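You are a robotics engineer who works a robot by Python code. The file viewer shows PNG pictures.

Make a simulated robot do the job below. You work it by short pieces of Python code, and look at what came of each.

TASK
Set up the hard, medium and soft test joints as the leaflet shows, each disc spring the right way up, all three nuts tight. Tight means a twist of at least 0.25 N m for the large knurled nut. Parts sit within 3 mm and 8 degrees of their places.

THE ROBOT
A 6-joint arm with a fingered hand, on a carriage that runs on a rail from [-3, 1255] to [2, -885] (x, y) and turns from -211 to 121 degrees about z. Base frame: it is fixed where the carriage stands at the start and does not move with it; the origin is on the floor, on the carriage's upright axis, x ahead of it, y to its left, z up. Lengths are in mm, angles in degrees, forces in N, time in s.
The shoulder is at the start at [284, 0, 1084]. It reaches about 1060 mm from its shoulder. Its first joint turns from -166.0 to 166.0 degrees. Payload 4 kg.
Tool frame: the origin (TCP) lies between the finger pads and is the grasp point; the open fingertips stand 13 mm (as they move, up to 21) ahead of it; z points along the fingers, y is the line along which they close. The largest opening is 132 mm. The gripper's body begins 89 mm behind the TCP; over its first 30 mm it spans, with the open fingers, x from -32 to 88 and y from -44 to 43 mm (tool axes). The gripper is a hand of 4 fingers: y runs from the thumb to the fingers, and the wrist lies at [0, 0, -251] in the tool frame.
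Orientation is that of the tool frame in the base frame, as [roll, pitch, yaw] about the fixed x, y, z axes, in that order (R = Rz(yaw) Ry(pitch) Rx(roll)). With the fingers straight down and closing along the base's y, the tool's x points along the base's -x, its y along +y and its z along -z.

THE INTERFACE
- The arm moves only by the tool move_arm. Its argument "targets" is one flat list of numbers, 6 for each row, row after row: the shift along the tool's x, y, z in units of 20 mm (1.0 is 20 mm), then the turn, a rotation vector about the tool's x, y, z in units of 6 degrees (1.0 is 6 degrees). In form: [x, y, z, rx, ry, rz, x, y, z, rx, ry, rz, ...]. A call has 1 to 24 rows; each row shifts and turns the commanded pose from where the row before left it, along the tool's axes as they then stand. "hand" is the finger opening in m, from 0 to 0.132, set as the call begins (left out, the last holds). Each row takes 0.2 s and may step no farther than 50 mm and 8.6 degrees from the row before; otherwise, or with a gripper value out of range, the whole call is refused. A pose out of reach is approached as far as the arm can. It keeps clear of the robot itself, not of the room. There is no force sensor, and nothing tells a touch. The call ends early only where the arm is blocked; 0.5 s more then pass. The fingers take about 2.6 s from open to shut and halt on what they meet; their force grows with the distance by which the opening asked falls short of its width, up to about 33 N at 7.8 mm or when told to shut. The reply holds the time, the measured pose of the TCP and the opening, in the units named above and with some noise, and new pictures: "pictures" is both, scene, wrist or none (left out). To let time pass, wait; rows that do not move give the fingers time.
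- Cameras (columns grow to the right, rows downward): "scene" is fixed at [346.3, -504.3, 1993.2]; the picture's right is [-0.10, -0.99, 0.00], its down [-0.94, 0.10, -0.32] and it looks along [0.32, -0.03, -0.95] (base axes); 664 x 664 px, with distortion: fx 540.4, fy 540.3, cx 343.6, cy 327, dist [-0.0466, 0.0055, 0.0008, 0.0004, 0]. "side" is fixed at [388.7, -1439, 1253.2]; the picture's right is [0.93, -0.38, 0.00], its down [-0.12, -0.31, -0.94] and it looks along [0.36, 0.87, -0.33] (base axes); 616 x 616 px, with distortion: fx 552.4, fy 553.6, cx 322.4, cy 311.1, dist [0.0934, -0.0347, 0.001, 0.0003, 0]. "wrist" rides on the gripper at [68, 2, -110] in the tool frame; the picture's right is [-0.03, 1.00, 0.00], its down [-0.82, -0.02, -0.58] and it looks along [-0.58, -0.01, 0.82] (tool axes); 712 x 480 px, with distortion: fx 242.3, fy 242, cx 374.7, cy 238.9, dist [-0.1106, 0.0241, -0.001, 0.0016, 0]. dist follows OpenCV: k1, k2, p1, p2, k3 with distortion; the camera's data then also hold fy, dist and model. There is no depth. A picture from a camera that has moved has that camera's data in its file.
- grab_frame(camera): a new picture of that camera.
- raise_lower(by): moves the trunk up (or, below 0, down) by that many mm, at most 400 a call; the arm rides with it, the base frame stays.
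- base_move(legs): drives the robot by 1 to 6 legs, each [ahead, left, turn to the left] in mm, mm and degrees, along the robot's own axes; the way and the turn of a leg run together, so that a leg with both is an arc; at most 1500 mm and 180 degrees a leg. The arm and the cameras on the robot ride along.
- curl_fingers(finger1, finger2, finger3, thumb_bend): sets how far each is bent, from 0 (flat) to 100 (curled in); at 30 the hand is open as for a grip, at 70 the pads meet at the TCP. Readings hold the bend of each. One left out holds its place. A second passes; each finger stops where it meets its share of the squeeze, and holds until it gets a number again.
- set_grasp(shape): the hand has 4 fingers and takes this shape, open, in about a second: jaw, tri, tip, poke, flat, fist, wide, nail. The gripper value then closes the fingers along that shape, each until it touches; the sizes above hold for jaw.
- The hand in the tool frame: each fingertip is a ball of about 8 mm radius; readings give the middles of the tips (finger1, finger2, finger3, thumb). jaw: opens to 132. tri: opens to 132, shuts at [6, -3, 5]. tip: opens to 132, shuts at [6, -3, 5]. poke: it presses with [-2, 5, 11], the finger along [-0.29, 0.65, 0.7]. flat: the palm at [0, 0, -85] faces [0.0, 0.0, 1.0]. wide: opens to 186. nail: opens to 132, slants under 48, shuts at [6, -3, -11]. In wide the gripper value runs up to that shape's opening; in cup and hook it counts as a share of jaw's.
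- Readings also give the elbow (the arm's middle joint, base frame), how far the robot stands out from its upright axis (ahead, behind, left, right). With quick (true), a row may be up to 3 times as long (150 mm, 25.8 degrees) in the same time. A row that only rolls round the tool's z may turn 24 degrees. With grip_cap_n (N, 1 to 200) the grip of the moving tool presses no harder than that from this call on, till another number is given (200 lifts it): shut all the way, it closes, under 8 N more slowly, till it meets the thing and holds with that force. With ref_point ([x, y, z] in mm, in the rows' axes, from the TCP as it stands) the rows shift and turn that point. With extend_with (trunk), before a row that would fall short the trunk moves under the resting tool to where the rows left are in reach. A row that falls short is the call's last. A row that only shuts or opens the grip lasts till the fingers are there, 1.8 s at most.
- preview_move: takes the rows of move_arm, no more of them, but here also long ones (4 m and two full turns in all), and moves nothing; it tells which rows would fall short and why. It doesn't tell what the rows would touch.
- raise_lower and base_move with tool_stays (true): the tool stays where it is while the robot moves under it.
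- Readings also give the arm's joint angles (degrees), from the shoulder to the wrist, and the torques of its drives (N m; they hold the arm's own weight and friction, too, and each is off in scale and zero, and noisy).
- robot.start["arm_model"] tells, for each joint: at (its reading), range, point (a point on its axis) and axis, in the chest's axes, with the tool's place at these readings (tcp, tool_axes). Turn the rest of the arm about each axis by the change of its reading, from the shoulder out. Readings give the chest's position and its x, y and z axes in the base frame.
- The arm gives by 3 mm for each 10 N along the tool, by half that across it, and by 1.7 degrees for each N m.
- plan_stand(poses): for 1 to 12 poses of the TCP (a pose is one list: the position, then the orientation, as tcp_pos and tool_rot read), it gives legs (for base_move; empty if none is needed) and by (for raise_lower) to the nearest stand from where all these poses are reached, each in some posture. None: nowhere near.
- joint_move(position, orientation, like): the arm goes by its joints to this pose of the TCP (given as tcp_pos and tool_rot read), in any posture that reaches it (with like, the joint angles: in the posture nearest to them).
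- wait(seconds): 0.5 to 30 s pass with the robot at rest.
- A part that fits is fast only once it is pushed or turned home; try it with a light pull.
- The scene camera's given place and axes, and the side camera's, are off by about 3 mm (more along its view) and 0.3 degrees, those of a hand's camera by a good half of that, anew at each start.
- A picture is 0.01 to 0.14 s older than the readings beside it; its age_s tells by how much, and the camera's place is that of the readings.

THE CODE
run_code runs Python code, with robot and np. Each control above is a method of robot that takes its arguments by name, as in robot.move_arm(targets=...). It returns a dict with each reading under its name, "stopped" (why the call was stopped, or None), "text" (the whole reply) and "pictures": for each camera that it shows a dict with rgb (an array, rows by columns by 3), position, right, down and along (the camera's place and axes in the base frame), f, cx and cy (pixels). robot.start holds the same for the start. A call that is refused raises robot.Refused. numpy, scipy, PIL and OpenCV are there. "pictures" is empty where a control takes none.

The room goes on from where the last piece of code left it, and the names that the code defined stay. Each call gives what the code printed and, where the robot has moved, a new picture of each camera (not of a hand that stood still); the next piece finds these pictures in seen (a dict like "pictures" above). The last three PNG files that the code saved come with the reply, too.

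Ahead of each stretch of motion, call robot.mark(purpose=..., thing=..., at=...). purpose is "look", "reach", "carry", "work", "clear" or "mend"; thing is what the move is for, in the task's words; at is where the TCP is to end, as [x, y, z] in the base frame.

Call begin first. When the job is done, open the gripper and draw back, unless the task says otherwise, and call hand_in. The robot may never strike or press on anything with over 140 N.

Request:
begin()

```text
The code runs in /workdir/runs/start0.
time: 0.0
tcp_pos: [371.0, -322.0, 1159.2]
tool_rot: [180.0, 0.1, 180.0]
gripper_width: 131.9
shape: jaw
bend: [30.0, 30.0, 30.0, 30.0]
fingertips: [[18.4, 74.0, 4.8], [-18.3, 74.2, 4.5], [-18.8, -73.9, 5.5], [17.9, -74.4, 4.7]]
joint angles: [74.8, -9.5, 0.0, 120.8, 0.0, 68.7, -164.8]
joint torques: [0.13, -5.69, -0.01, -12.12, -0.01, 0.06, -0.09]
elbow: [278.1, 27.4, 1509.0]
trunk travel left (down, up): [-400.0, 228.0]
robot x, y, heading: [0.0, -3.5, -0.1]
stands out: [421.0, 300.0, 1485.0, 1115.0]
chest position: [283.6, 0.1, 1084.7]
chest axes: [[1.0, 0.0, 0.0], [0.0, 1.0, 0.0], [0.0, 0.0, 1.0]]
at 0 s; pictures: scene, wrist, side
```

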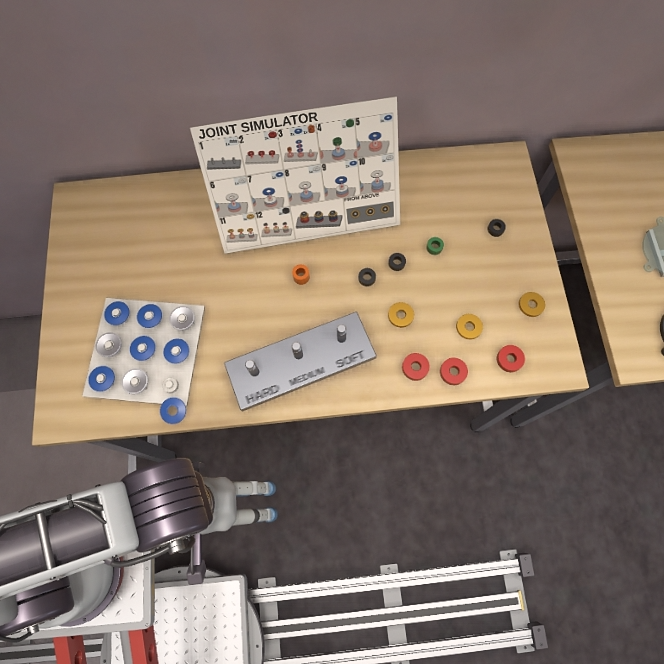

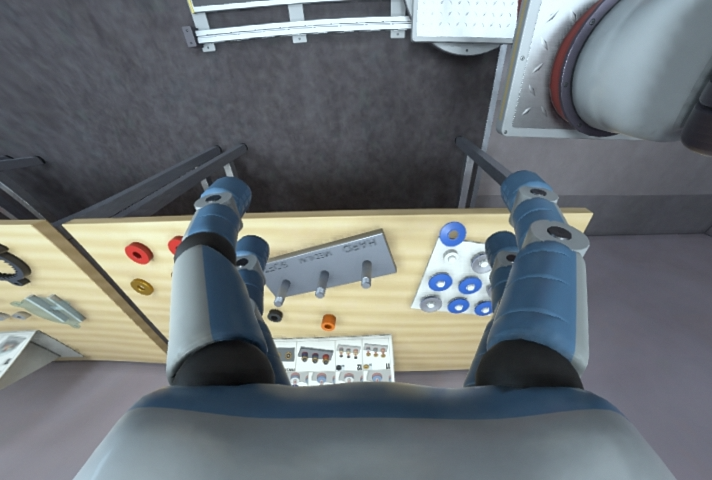

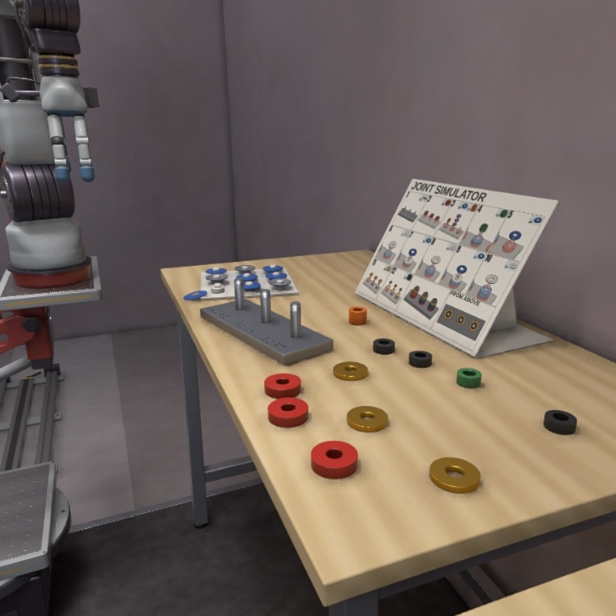

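```python
import numpy as np, cv2, json
from PIL import Image
print(robot.start.keys())
for k,v in robot.start.items():
    if k not in('pictures',): print(k, v)
P=robot.start['pictures']
for k,v in P.items():
    print(k,{a:b for a,b in v.items() if a!='rgb'})
def crop(img,x0,y0,x1,y1,s,name):
    im=Image.fromarray(img[y0:y1,x0:x1]).resize((int((x1-x0)*s),int((y1-y0)*s)),Image.LANCZOS); im.save(name)
crop(P['scene']['rgb'],180,85,420,265,5,'a.png')
crop(P['side']['rgb'],345,165,570,370,5,'b.png')
crop(P['scene']['rgb'],70,280,250,440,6,'c.png')
```

```text
dict_keys(['stopped', 'text', 'time', 'tcp_pos', 'tool_rot', 'gripper_width', 'shape', 'bend', 'fingertips', 'joint angles', 'joint torques', 'elbow', 'trunk travel left (down, up)', 'robot x, y, heading', 'stands out', 'chest position', 'chest axes', 'pictures', 'arm_model'])
stopped None
text time: 0.0
tcp_pos: [371.0, -322.0, 1159.2]
tool_rot: [180.0, 0.1, 180.0]
gripper_width: 131.9
shape: jaw
bend: [30.0, 30.0, 30.0, 30.0]
fingertips: [[18.4, 74.0, 4.8], [-18.3, 74.2, 4.5], [-18.8, -73.9, 5.5], [17.9, -74.4, 4.7]]
joint angles: [74.8, -9.5, 0.0, 120.8, 0.0, 68.7, -164.8]
joint torques: [0.13, -5.69, -0.01, -12.12, -0.01, 0.06, -0.09]
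elbow: [278.1, 27.4, 1509.0]
trunk travel left (down, up): [-400.0, 228.0]
robot x, y, heading: [0.0, -3.5, -0.1]
stands out: [421.0, 300.0, 1485.0, 1115.0]
chest position: [283.6, 0.1, 1084.7]
chest axes: [[1.0, 0.0, 0.0], [0.0, 1.0, 0.0], [0.0, 0.0, 1.0]]
time 0.0
tcp_pos [371.0, -322.0, 1159.2]
tool_rot [180.0, 0.1, 180.0]
gripper_width 131.9
shape jaw
bend [30.0, 30.0, 30.0, 30.0]
fingertips [[18.4, 74.0, 4.8], [-18.3, 74.2, 4.5], [-18.8, -73.9, 5.5], [17.9, -74.4, 4.7]]
joint angles [74.8, -9.5, 0.0, 120.8, 0.0, 68.7, -164.8]
joint torques [0.13, -5.69, -0.01, -12.12, -0.01, 0.06, -0.09]
elbow [278.1, 27.4, 1509.0]
trunk travel left (down, up) [-400.0, 228.0]
robot x, y, heading [0.0, -3.5, -0.1]
stands out [421.0, 300.0, 1485.0, 1115.0]
chest position [283.6, 0.1, 1084.7]
chest axes [[1.0, 0.0, 0.0], [0.0, 1.0, 0.0], [0.0, 0.0, 1.0]]
arm_model {'at': [74.84, -9.5, 0.0, 120.77, 0.0, 68.73, -164.84], 'range': [[-164.0, 164.0], [-84.0, 118.0], [0.0, 0.0], [2.0, 147.0], [-164.0, 164.0], [-115.0, 115.0], [-172.0, 172.0]], 'point': [[0.0, 0.0, -162.5], [0.0, 0.0, 0.0], [-5.5, 20.3, 125.5], [-8.0, 29.4, 424.8], [25.2, -92.8, 418.5], [87.5, -322.8, 325.7], [87.5, -322.8, 255.7]], 'axis': [[0.0, 0.0, -1.0], [0.9652, 0.2615, 0.0], [0.0, 0.0, 0.0], [0.9652, 0.2615, 0.0], [0.2437, -0.8994, -0.3628], [0.9652, 0.2616, -0.0001], [-0.0001, 0.0, -1.0]], 'slides': [False, False, False, False, False, False, False], 'tcp': [87.5, -322.8, 74.4], 'tool_axes': [[-1.0, -0.0001, 0.0001], [-0.0001, 1.0, 0.0], [-0.0001, 0.0, -1.0]]}
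scene {'position': array([ 346.3, -504.3, 1993.2]), 'right': array([-0.1032, -0.9947,  0.    ]), 'down': array([-0.941 ,  0.0977, -0.324 ]), 'along': array([ 0.3223, -0.0335, -0.9461]), 'f': 540.4, 'cx': 343.6, 'cy': 327.0, 'fy': 540.3, 'dist': array([-0.0466,  0.0055,  0.0008,  0.0004,  0.    ]), 'model': 'radial', 'age_s': 0.122}
wrist {'position': array([ 303.9, -321.4, 1268.3]), 'right': array([2.550e-02, 9.997e-01, 3.000e-04]), 'down': array([ 0.8157, -0.021 ,  0.578 ]), 'along': array([ 0.5779, -0.0145, -0.816 ]), 'f': 242.3, 'cx': 374.7, 'cy': 238.9, 'fy': 242.0, 'dist': array([-0.1106,  0.0241, -0.001 ,  0.0016,  0.    ]), 'model': 'radial', 'age_s': 0.136}
side {'position': array([  388.7, -1439. ,  1253.2]), 'right': array([ 0.9263, -0.3767,  0.    ]), 'down': array([-0.1249, -0.3071, -0.9434]), 'along': array([ 0.3554,  0.8739, -0.3316]), 'f': 552.4, 'cx': 322.4, 'cy': 311.1, 'fy': 553.6, 'dist': array([ 0.0934, -0.0347,  0.001 ,  0.0003,  0.    ]), 'model': 'radial', 'age_s': 0.13}
at 0 s; pictures: a.png, b.png, c.png
```

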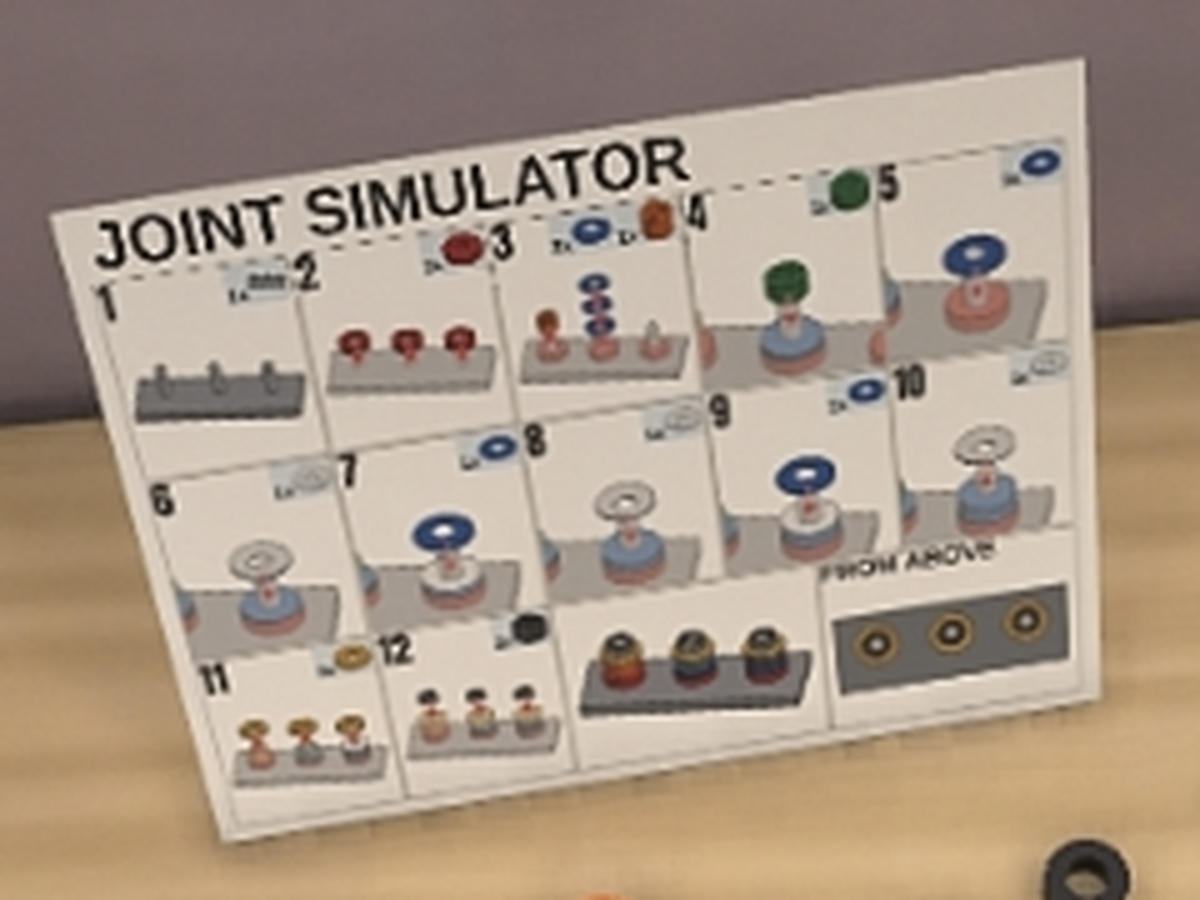

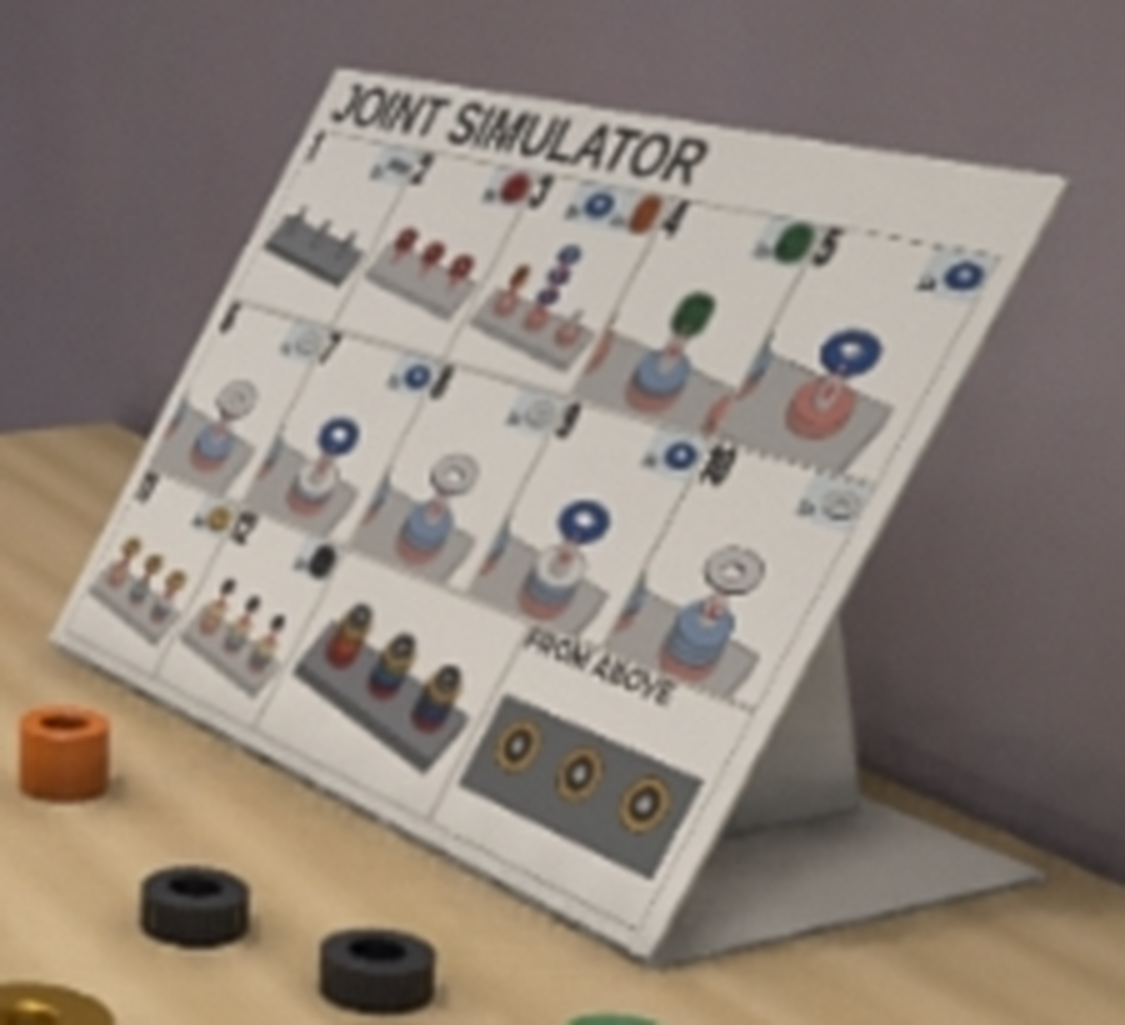

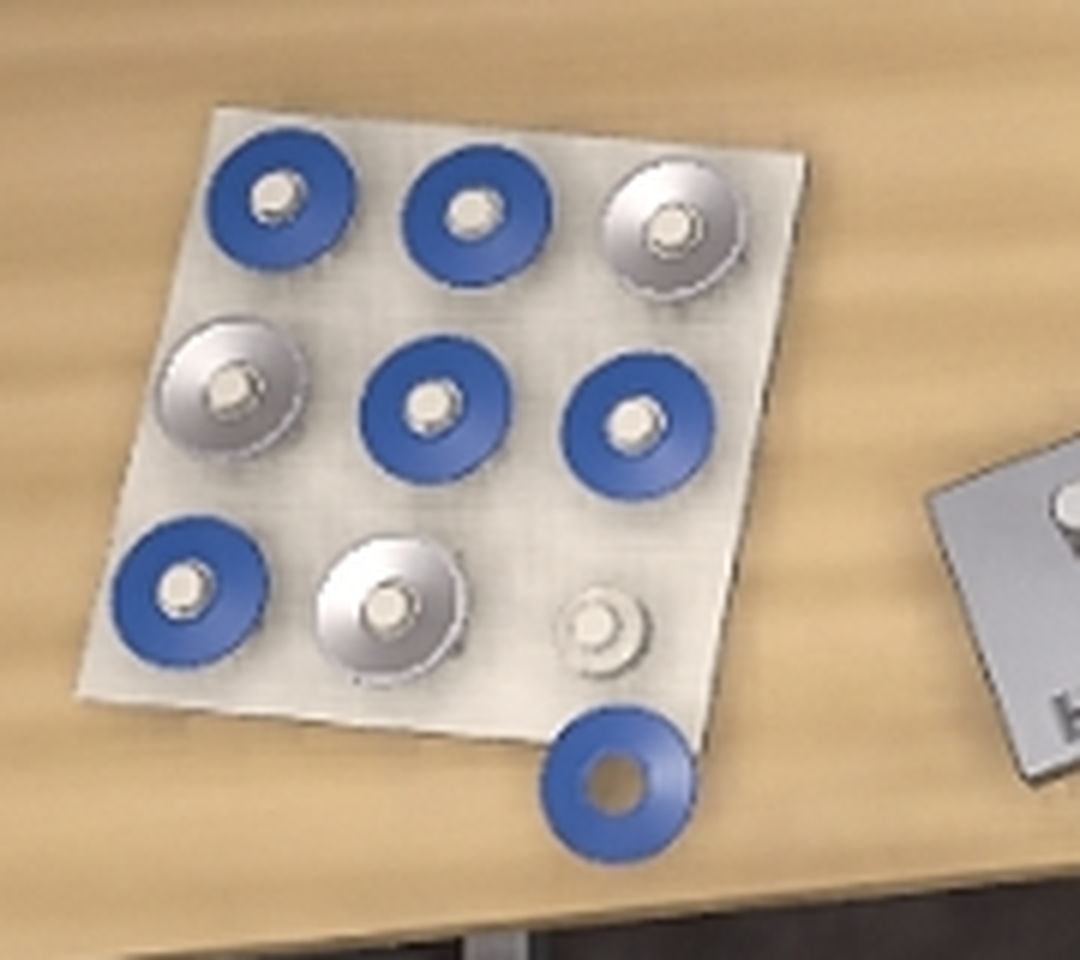

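```python
def avg(cam,n=8):
    fr=[robot.grab_frame(camera=cam) for i in range(n)]
    return fr
r=robot.grab_frame(camera='scene'); print(type(r), r.keys())
print(r['text'] if 'text' in r else '')
```

```text
<class 'dict'> dict_keys(['stopped', 'text', 'taken', 'pictures'])
taken
at 0 s; pictures: none, as the robot has not moved
```

```python
def avg(cam,n=8):
    fr=[robot.grab_frame(camera=cam)['pictures'][cam] for i in range(n)]
    d=dict(fr[-1]); d['rgb']=np.mean([f['rgb'].astype(float) for f in fr],0).round().astype(np.uint8)
    d['f32']=np.mean([f['rgb'].astype(float) for f in fr],0)
    return d
S0=avg('scene',12); D0=avg('side',12); W0=avg('wrist',12)
print({a:b for a,b in W0.items() if a not in('rgb','f32')})
crop(S0['rgb'],190,110,300,190,11,'a.png')
crop(D0['rgb'],170,250,380,380,6,'b.png')
crop(W0['rgb'],250,210,520,400,5,'c.png')
```

```text
{'position': array([ 303.9, -321.4, 1268.3]), 'right': array([2.550e-02, 9.997e-01, 3.000e-04]), 'down': array([ 0.8157, -0.021 ,  0.578 ]), 'along': array([ 0.5779, -0.0145, -0.816 ]), 'f': 242.3, 'cx': 374.7, 'cy': 238.9, 'fy': 242.0, 'dist': array([-0.1106,  0.0241, -0.001 ,  0.0016,  0.    ]), 'model': 'radial', 'age_s': 0.136}
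at 0 s; pictures: a.png, b.png, c.png
```

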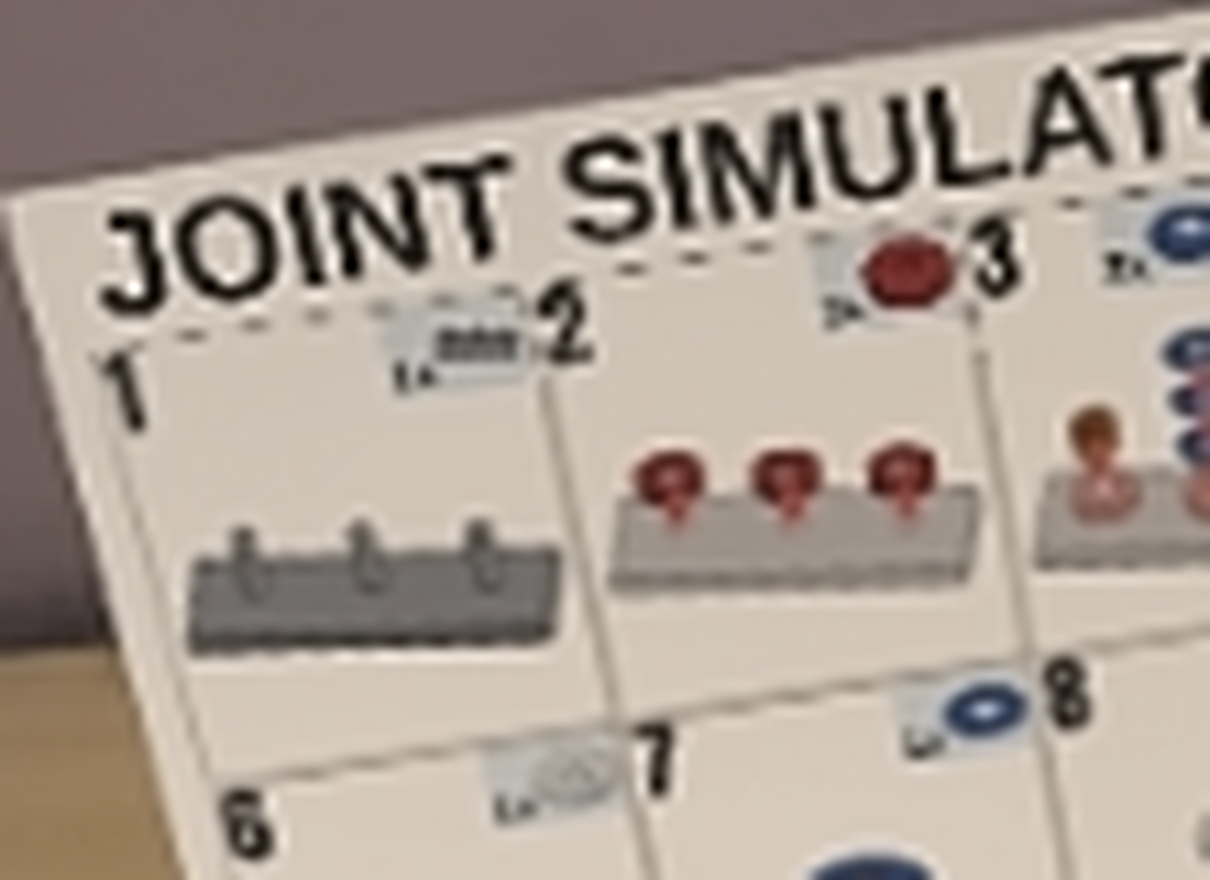

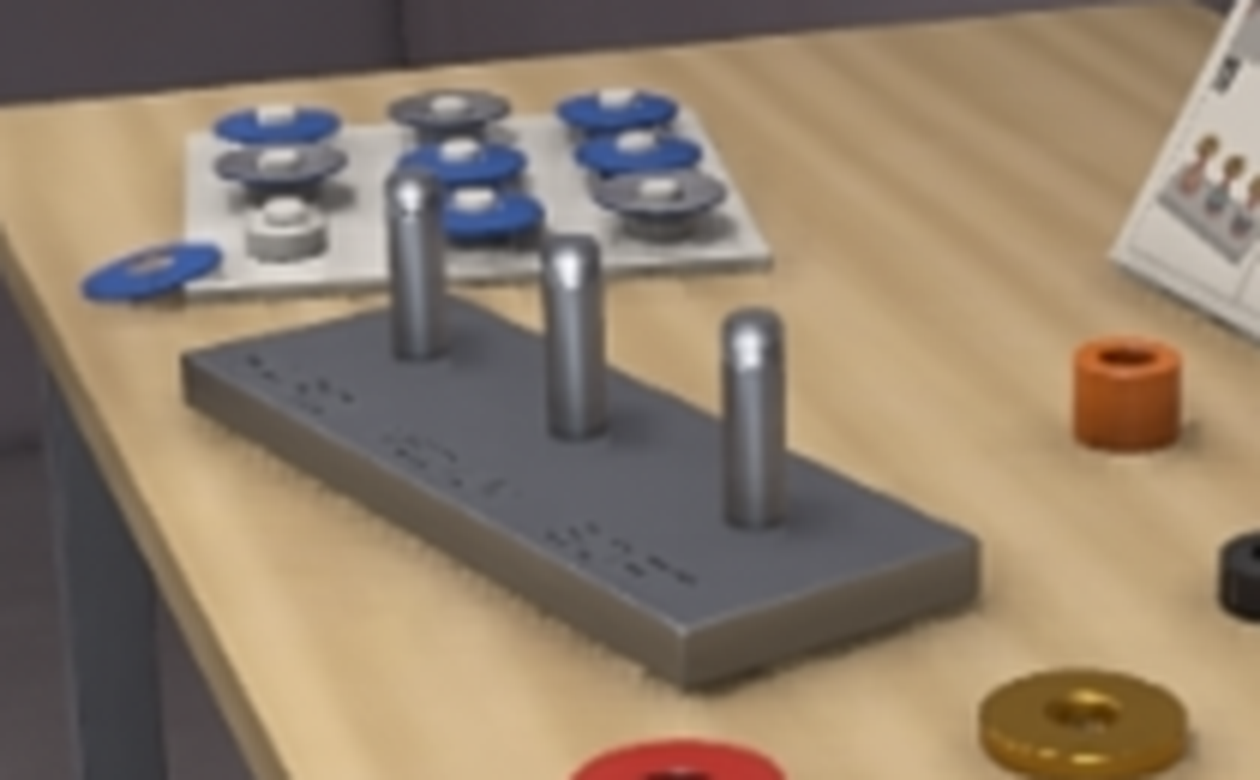

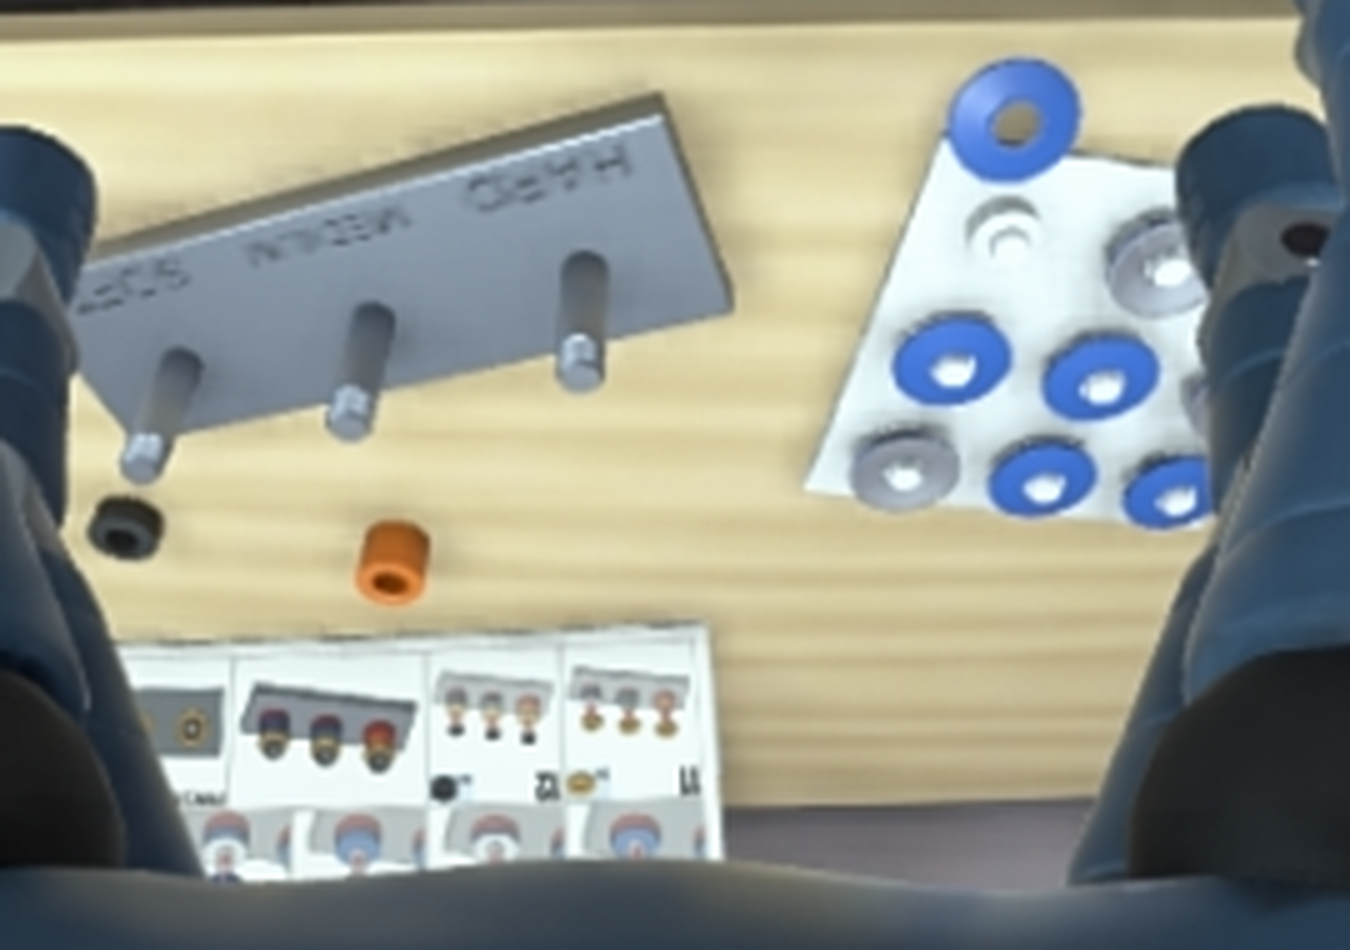

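```python
from scipy.spatial.transform import Rotation as Rot
from scipy.optimize import least_squares
def K(c): return np.array([[c['f'],0,c['cx']],[0,c['fy'],c['cy']],[0,0,1.]])
def Rc(c):
    M=np.array([c['right'],c['down'],c['along']],float)
    u,s,vt=np.linalg.svd(M); return u@vt
def proj(c,X):
    X=np.atleast_2d(np.array(X,float)); q=(X-c['position'])@Rc(c).T
    x=q[:,0]/q[:,2]; y=q[:,1]/q[:,2]; k1,k2,p1,p2,k3=c['dist']; r2=x*x+y*y
    d=1+k1*r2+k2*r2**2+k3*r2**3
    xd=x*d+2*p1*x*y+p2*(r2+2*x*x); yd=y*d+p1*(r2+2*y*y)+2*p2*x*y
    return np.stack([c['f']*xd+c['cx'],c['fy']*yd+c['cy']],1)
def ray(c,uv):
    uv=np.atleast_2d(np.array(uv,float))
    n=cv2.undistortPointsIter(uv.reshape(-1,1,2),K(c),np.array(c['dist'],float),None,None,(3,100,1e-10)).reshape(-1,2)
    d=np.c_[n,np.ones(len(n))]@Rc(c); return d/np.linalg.norm(d,axis=1)[:,None]
def onz(c,uv,z):
    d=ray(c,uv); t=(z-c['position'][2])/d[:,2]; return c['position']+d*t[:,None]
def tri(obs):
    A=np.zeros((3,3));b=np.zeros(3)
    for c,uv in obs:
        d=ray(c,uv)[0]; M=np.eye(3)-np.outer(d,d); A+=M;b+=M@c['position']
    X=np.linalg.solve(A,b)
    return X,[np.round(proj(c,X)[0]-uv,1) for c,uv in obs]
def cropg(c,x0,y0,x1,y1,s,name,step=10,pts=None,curves=None):
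    img=c['rgb']
    im=cv2.resize(img[y0:y1,x0:x1],None,fx=s,fy=s,interpolation=cv2.INTER_CUBIC).copy()
    f=lambda u,v:(int(round((u-x0+.5)*s-.5)),int(round((v-y0+.5)*s-.5)))
    if step:
      for x in range((x0//step+1)*step,x1,step):
        X=f(x,0)[0]; cv2.line(im,(X,0),(X,8),(255,255,0),1); cv2.putText(im,str(x),(X-12,20),0,.35,(255,255,0),1)
      for y in range((y0//step+1)*step,y1,step):
        Y=f(0,y)[1]; cv2.line(im,(0,Y),(8,Y),(255,255,0),1); cv2.putText(im,str(y),(10,Y+4),0,.35,(255,255,0),1)
    if pts is not None:
        for p in pts: cv2.drawMarker(im,f(*p),(0,255,0),cv2.MARKER_CROSS,9,1)
    if curves is not None:
        for cu in curves:
            cv2.polylines(im,[np.array([f(*p) for p in cu],np.int32)],False,(0,255,0),1,cv2.LINE_AA)
    if name: Image.fromarray(im).save(name)
    return im
cropg(S0,215,200,400,420,6,'a.png');cropg(S0,370,200,560,400,6,'b.png');cropg(D0,250,295,590,500,4,'c.png');
```

```text
at 0 s; pictures: a.png, b.png, c.png
```

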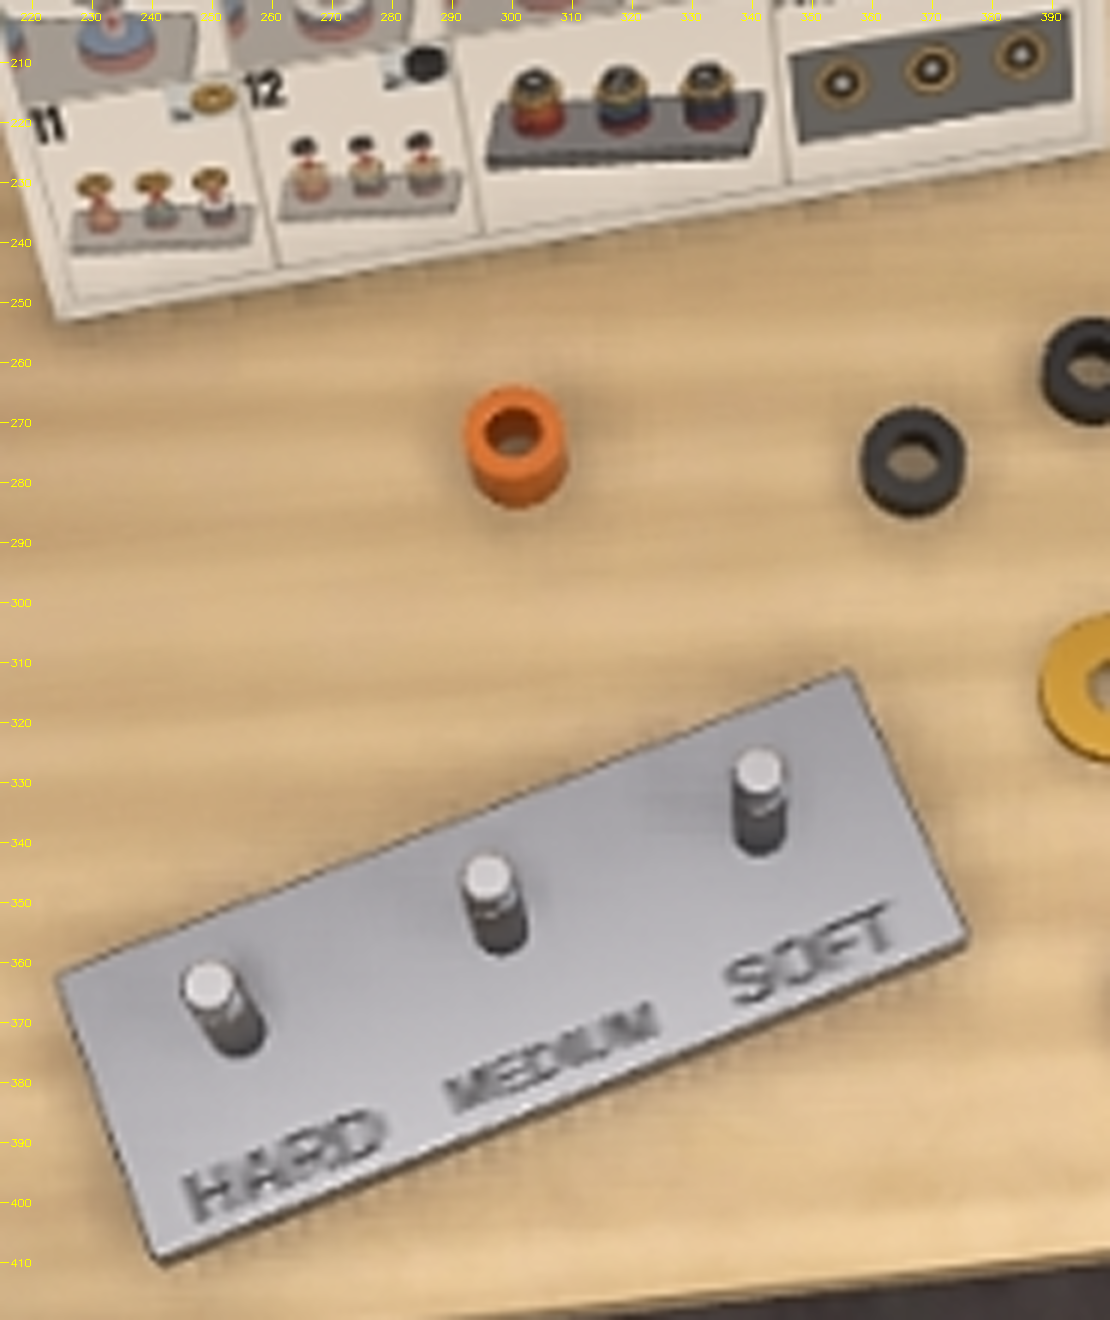

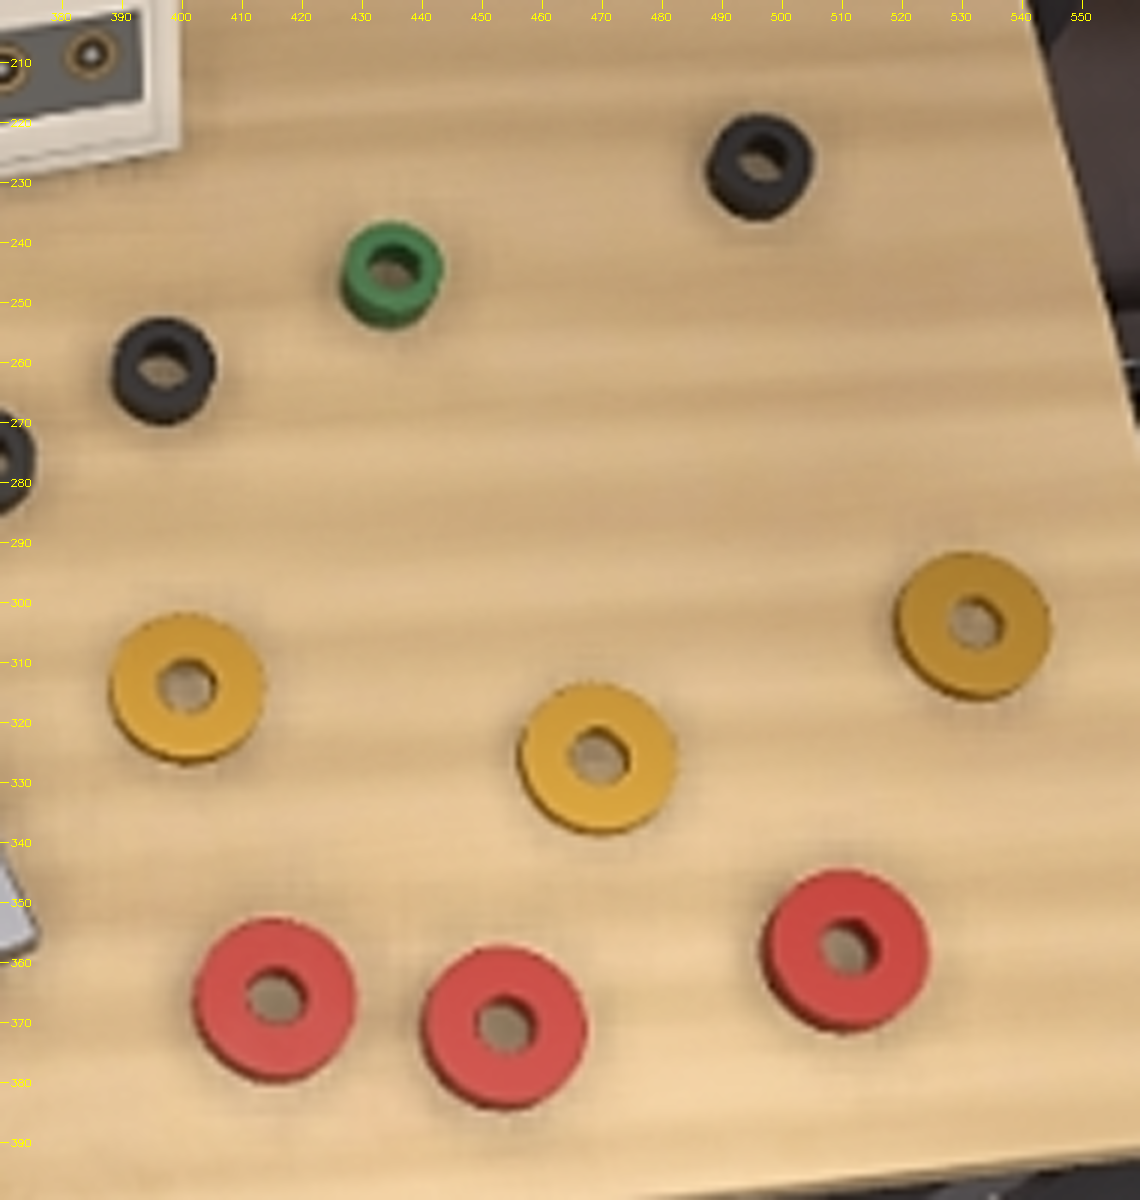

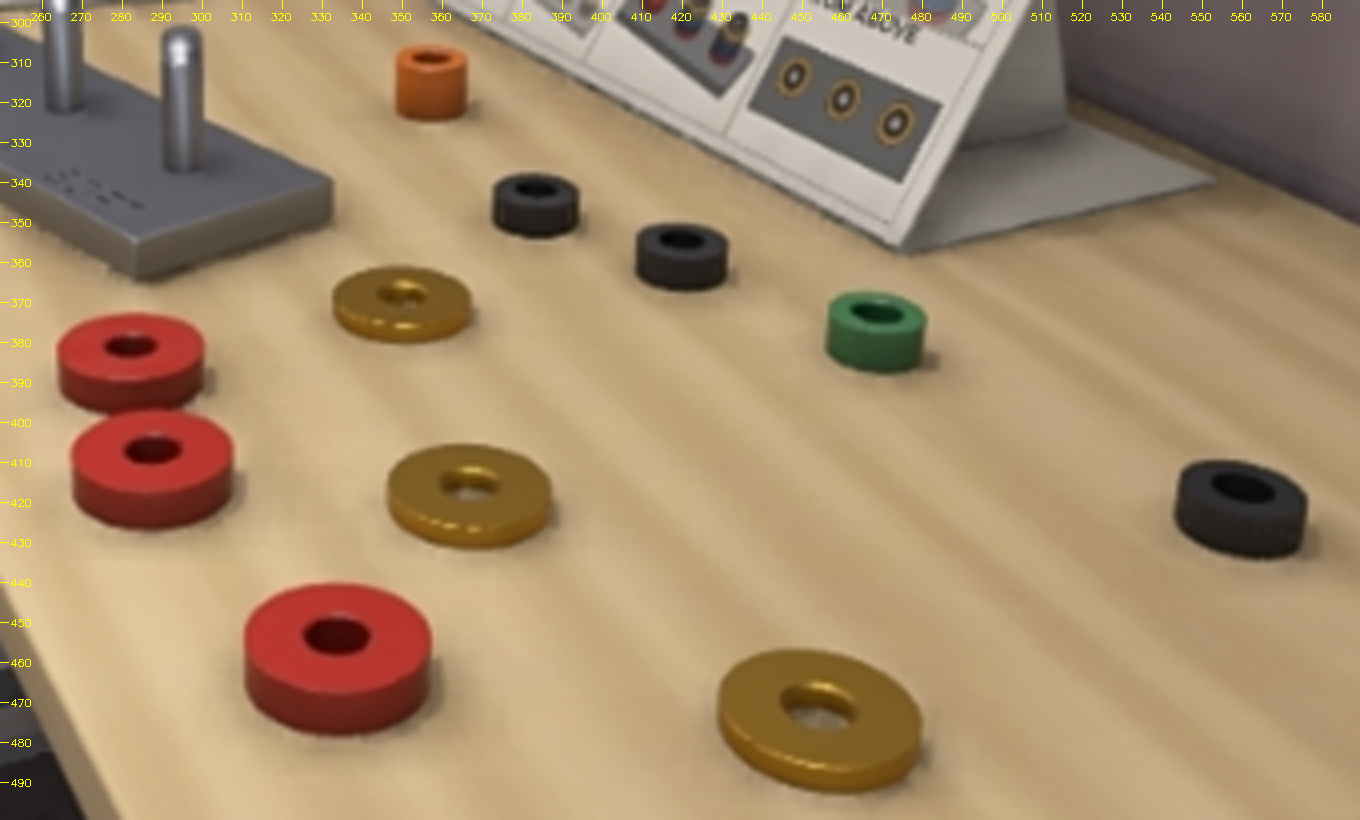

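```python
def px(x0,y0,s,u,v): return np.array([x0+(u+.5)/s-.5,y0+(v+.5)/s-.5])
sa=lambda u,v:px(215,200,6,u,v); sb=lambda u,v:px(370,200,6,u,v); dc=lambda u,v:px(250,295,4,u,v); db=lambda u,v:px(170,250,6,u,v)
wc=lambda u,v:px(250,210,5,u,v); sc=lambda u,v:px(70,280,6,u,v)
obs={'red1':[(S0,sb(276,996)),(D0,dc(131,346))],
'red2':[(S0,sb(506,1024)),(D0,dc(153,450))],
'red3':[(S0,sb(849,947)),(D0,dc(337,636))],
'gold1':[(S0,sb(187,686)),(D0,dc(401,294))],
'gold2':[(S0,sb(599,756)),(D0,dc(469,484))],
'gold3':[(S0,sb(975,622)),(D0,dc(819,705))],
'nut1':[(S0,sa(913,455)),(D0,dc(535,189)),(W0,wc(122,538))],
'nut2':[(S0,sb(164,363)),(D0,dc(681,240))],
'nut3':[(S0,sb(763,158)),(D0,dc(1242,488))],
'green':[(S0,sb(394,266)),(D0,dc(876,313))],
'orange':[(S0,sa(513,431)),(D0,dc(431,58)),(W0,wc(388,582))],
'studH':[(S0,sa(208,984)),(D0,db(413,175)),(W0,wc(580,372))],
'studM':[(S0,sa(487,876)),(D0,db(570,243)),(W0,wc(348,421))],
'studS':[(S0,sa(759,769)),(D0,db(751,320)),(W0,wc(142,466))],
'bc1':[(S0,sa(158,1257)),(D0,db(183,355)),(W0,wc(664,113))],
'bc2':[(S0,sa(968,933)),(D0,db(684,632))],
'bc3':[(S0,sa(849,670)),(D0,db(978,541))],
'bc4':[(S0,sa(57,977)),(W0,wc(733,312))],
'peg00':[(S0,sc(274,194)),(D0,db(616,93))],
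'peg02':[(S0,sc(673,227)),(D0,db(659,182)),(W0,wc(903,477))],
'peg22':[(S0,sc(592,626)),(D0,db(285,203)),(W0,wc(1010,243))],
'peg20':[(S0,sc(183,586)),(D0,db(277,108))],
'loose':[(S0,sc(616,783)),(D0,db(151,264)),(W0,wc(1017,123))],
'trayc':[(S0,sc(805,156)),(D0,db(771,258)),(W0,wc(805,488))],
'leafBL':[(S0,sa(57,320)),(D0,db(1110,260)),(W0,wc(708,624))],
}
T0={}
for k,o in obs.items():
    X,e=tri(o); T0[k]=X; print(k,X.round(1),e)
```

```text
red1 [ 626.8 -689.7  861.9] [array([-0. ,  0.5]), array([ 0.7, -0.2])]
red2 [ 608.1 -770.7  861.8] [array([-0. ,  0.4]), array([ 0.6, -0.2])]
red3 [ 623.8 -900.2  861.4] [array([-0. ,  0.3]), array([ 0.5, -0.2])]
gold1 [ 750.3 -675.   855.9] [array([-0.1,  0.5]), array([ 0.6, -0.2])]
gold2 [ 707.4 -824.   855.2] [array([-0.1,  0.4]), array([ 0.6, -0.2])]
gold3 [ 746.2 -976.3  855.1] [array([-0. ,  0.2]), array([ 0.4, -0.1])]
nut1 [ 847.2 -611.4  865. ] [array([0.9, 0.6]), array([ 0.6, -0.8]), array([ 0.8, -0.2])]
nut2 [ 880.2 -683.4  862.6] [array([-0.1,  0.5]), array([ 0.6, -0.3])]
nut3 [ 946.5 -932.5  862. ] [array([-0.1,  0.2]), array([ 0.3, -0.1])]
green [ 911.7 -777.9  864.6] [array([-0.1,  0.5]), array([ 0.6, -0.3])]
orange [ 866.2 -462.1  878.3] [array([1.2, 0.8]), array([ 0.8, -0.9]), array([ 1. , -0.3])]
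studH [ 646.5 -345.7  935.6] [array([1.1, 0.8]), array([ 0.8, -0.6]), array([ 1.1, -0.2])]
studM [ 674.3 -442.   935.3] [array([1. , 1.1]), array([ 0.9, -0.6]), array([1. , 0.1])]
studS [ 703.  -537.5  935.1] [array([0.7, 1.2]), array([ 1. , -0.6]), array([0.8, 0.1])]
bc1 [ 569.3 -312.1  869.1] [array([0.4, 0.6]), array([ 1. , -0.6]), array([ 0.4, -0.6])]
bc2 [ 656.9 -606.7  867.7] [array([-0.1,  0.8]), array([ 0.9, -0.3])]
bc3 [ 761.9 -575.1  867.5] [array([-0.1,  0.8]), array([ 0.9, -0.4])]
bc4 [ 673.4 -282.   875.4] [array([0.6, 0.1]), array([0.6, 0.1])]
peg00 [812.9 -41.1 874.6] [array([-0.1,  1. ]), array([ 0.8, -0.3])]
peg02 [ 783.9 -193.4  878. ] [array([1. , 0.5]), array([ 0.9, -0.7]), array([ 0.9, -0.5])]
peg22 [ 636.9 -163.3  875.7] [array([1.2, 0.6]), array([ 0.7, -0.2]), array([1.3, 0.1])]
peg20 [665.7 -13.6 875.2] [array([-0.1,  1.1]), array([ 0.9, -0.2])]
loose [ 583.9 -165.5  858.6] [array([0.8, 0.6]), array([ 1.3, -0.8]), array([ 0.8, -1. ])]
trayc [ 816.5 -237.5  855.6] [array([1.1, 0.3]), array([ 1. , -1.1]), array([ 0.9, -1. ])]
leafBL [ 944.2 -286.7  854.2] [array([0.9, 0.7]), array([ 1.1, -1.2]), array([ 0.7, -0.8])]
at 0 s; pictures: none, as the robot has not moved
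```

```python
tcp=np.array(robot.start['tcp_pos']); R0=Rot.from_euler('xyz',robot.start['tool_rot'],degrees=True).as_matrix()
tips=np.array(robot.start['fingertips'])@R0.T+tcp
cropg(D0,30,60,130,200,8,'a.png',pts=proj(D0,tips));cropg(W0,150,150,620,400,3,'b.png',pts=proj(W0,tips),step=20);cropg(D0,175,255,305,310,10,'c.png');
cropg(S0,220,470,290,535,10,'d.png',pts=proj(S0,tips));
```

```text
at 0 s; pictures: b.png, c.png, d.png
```

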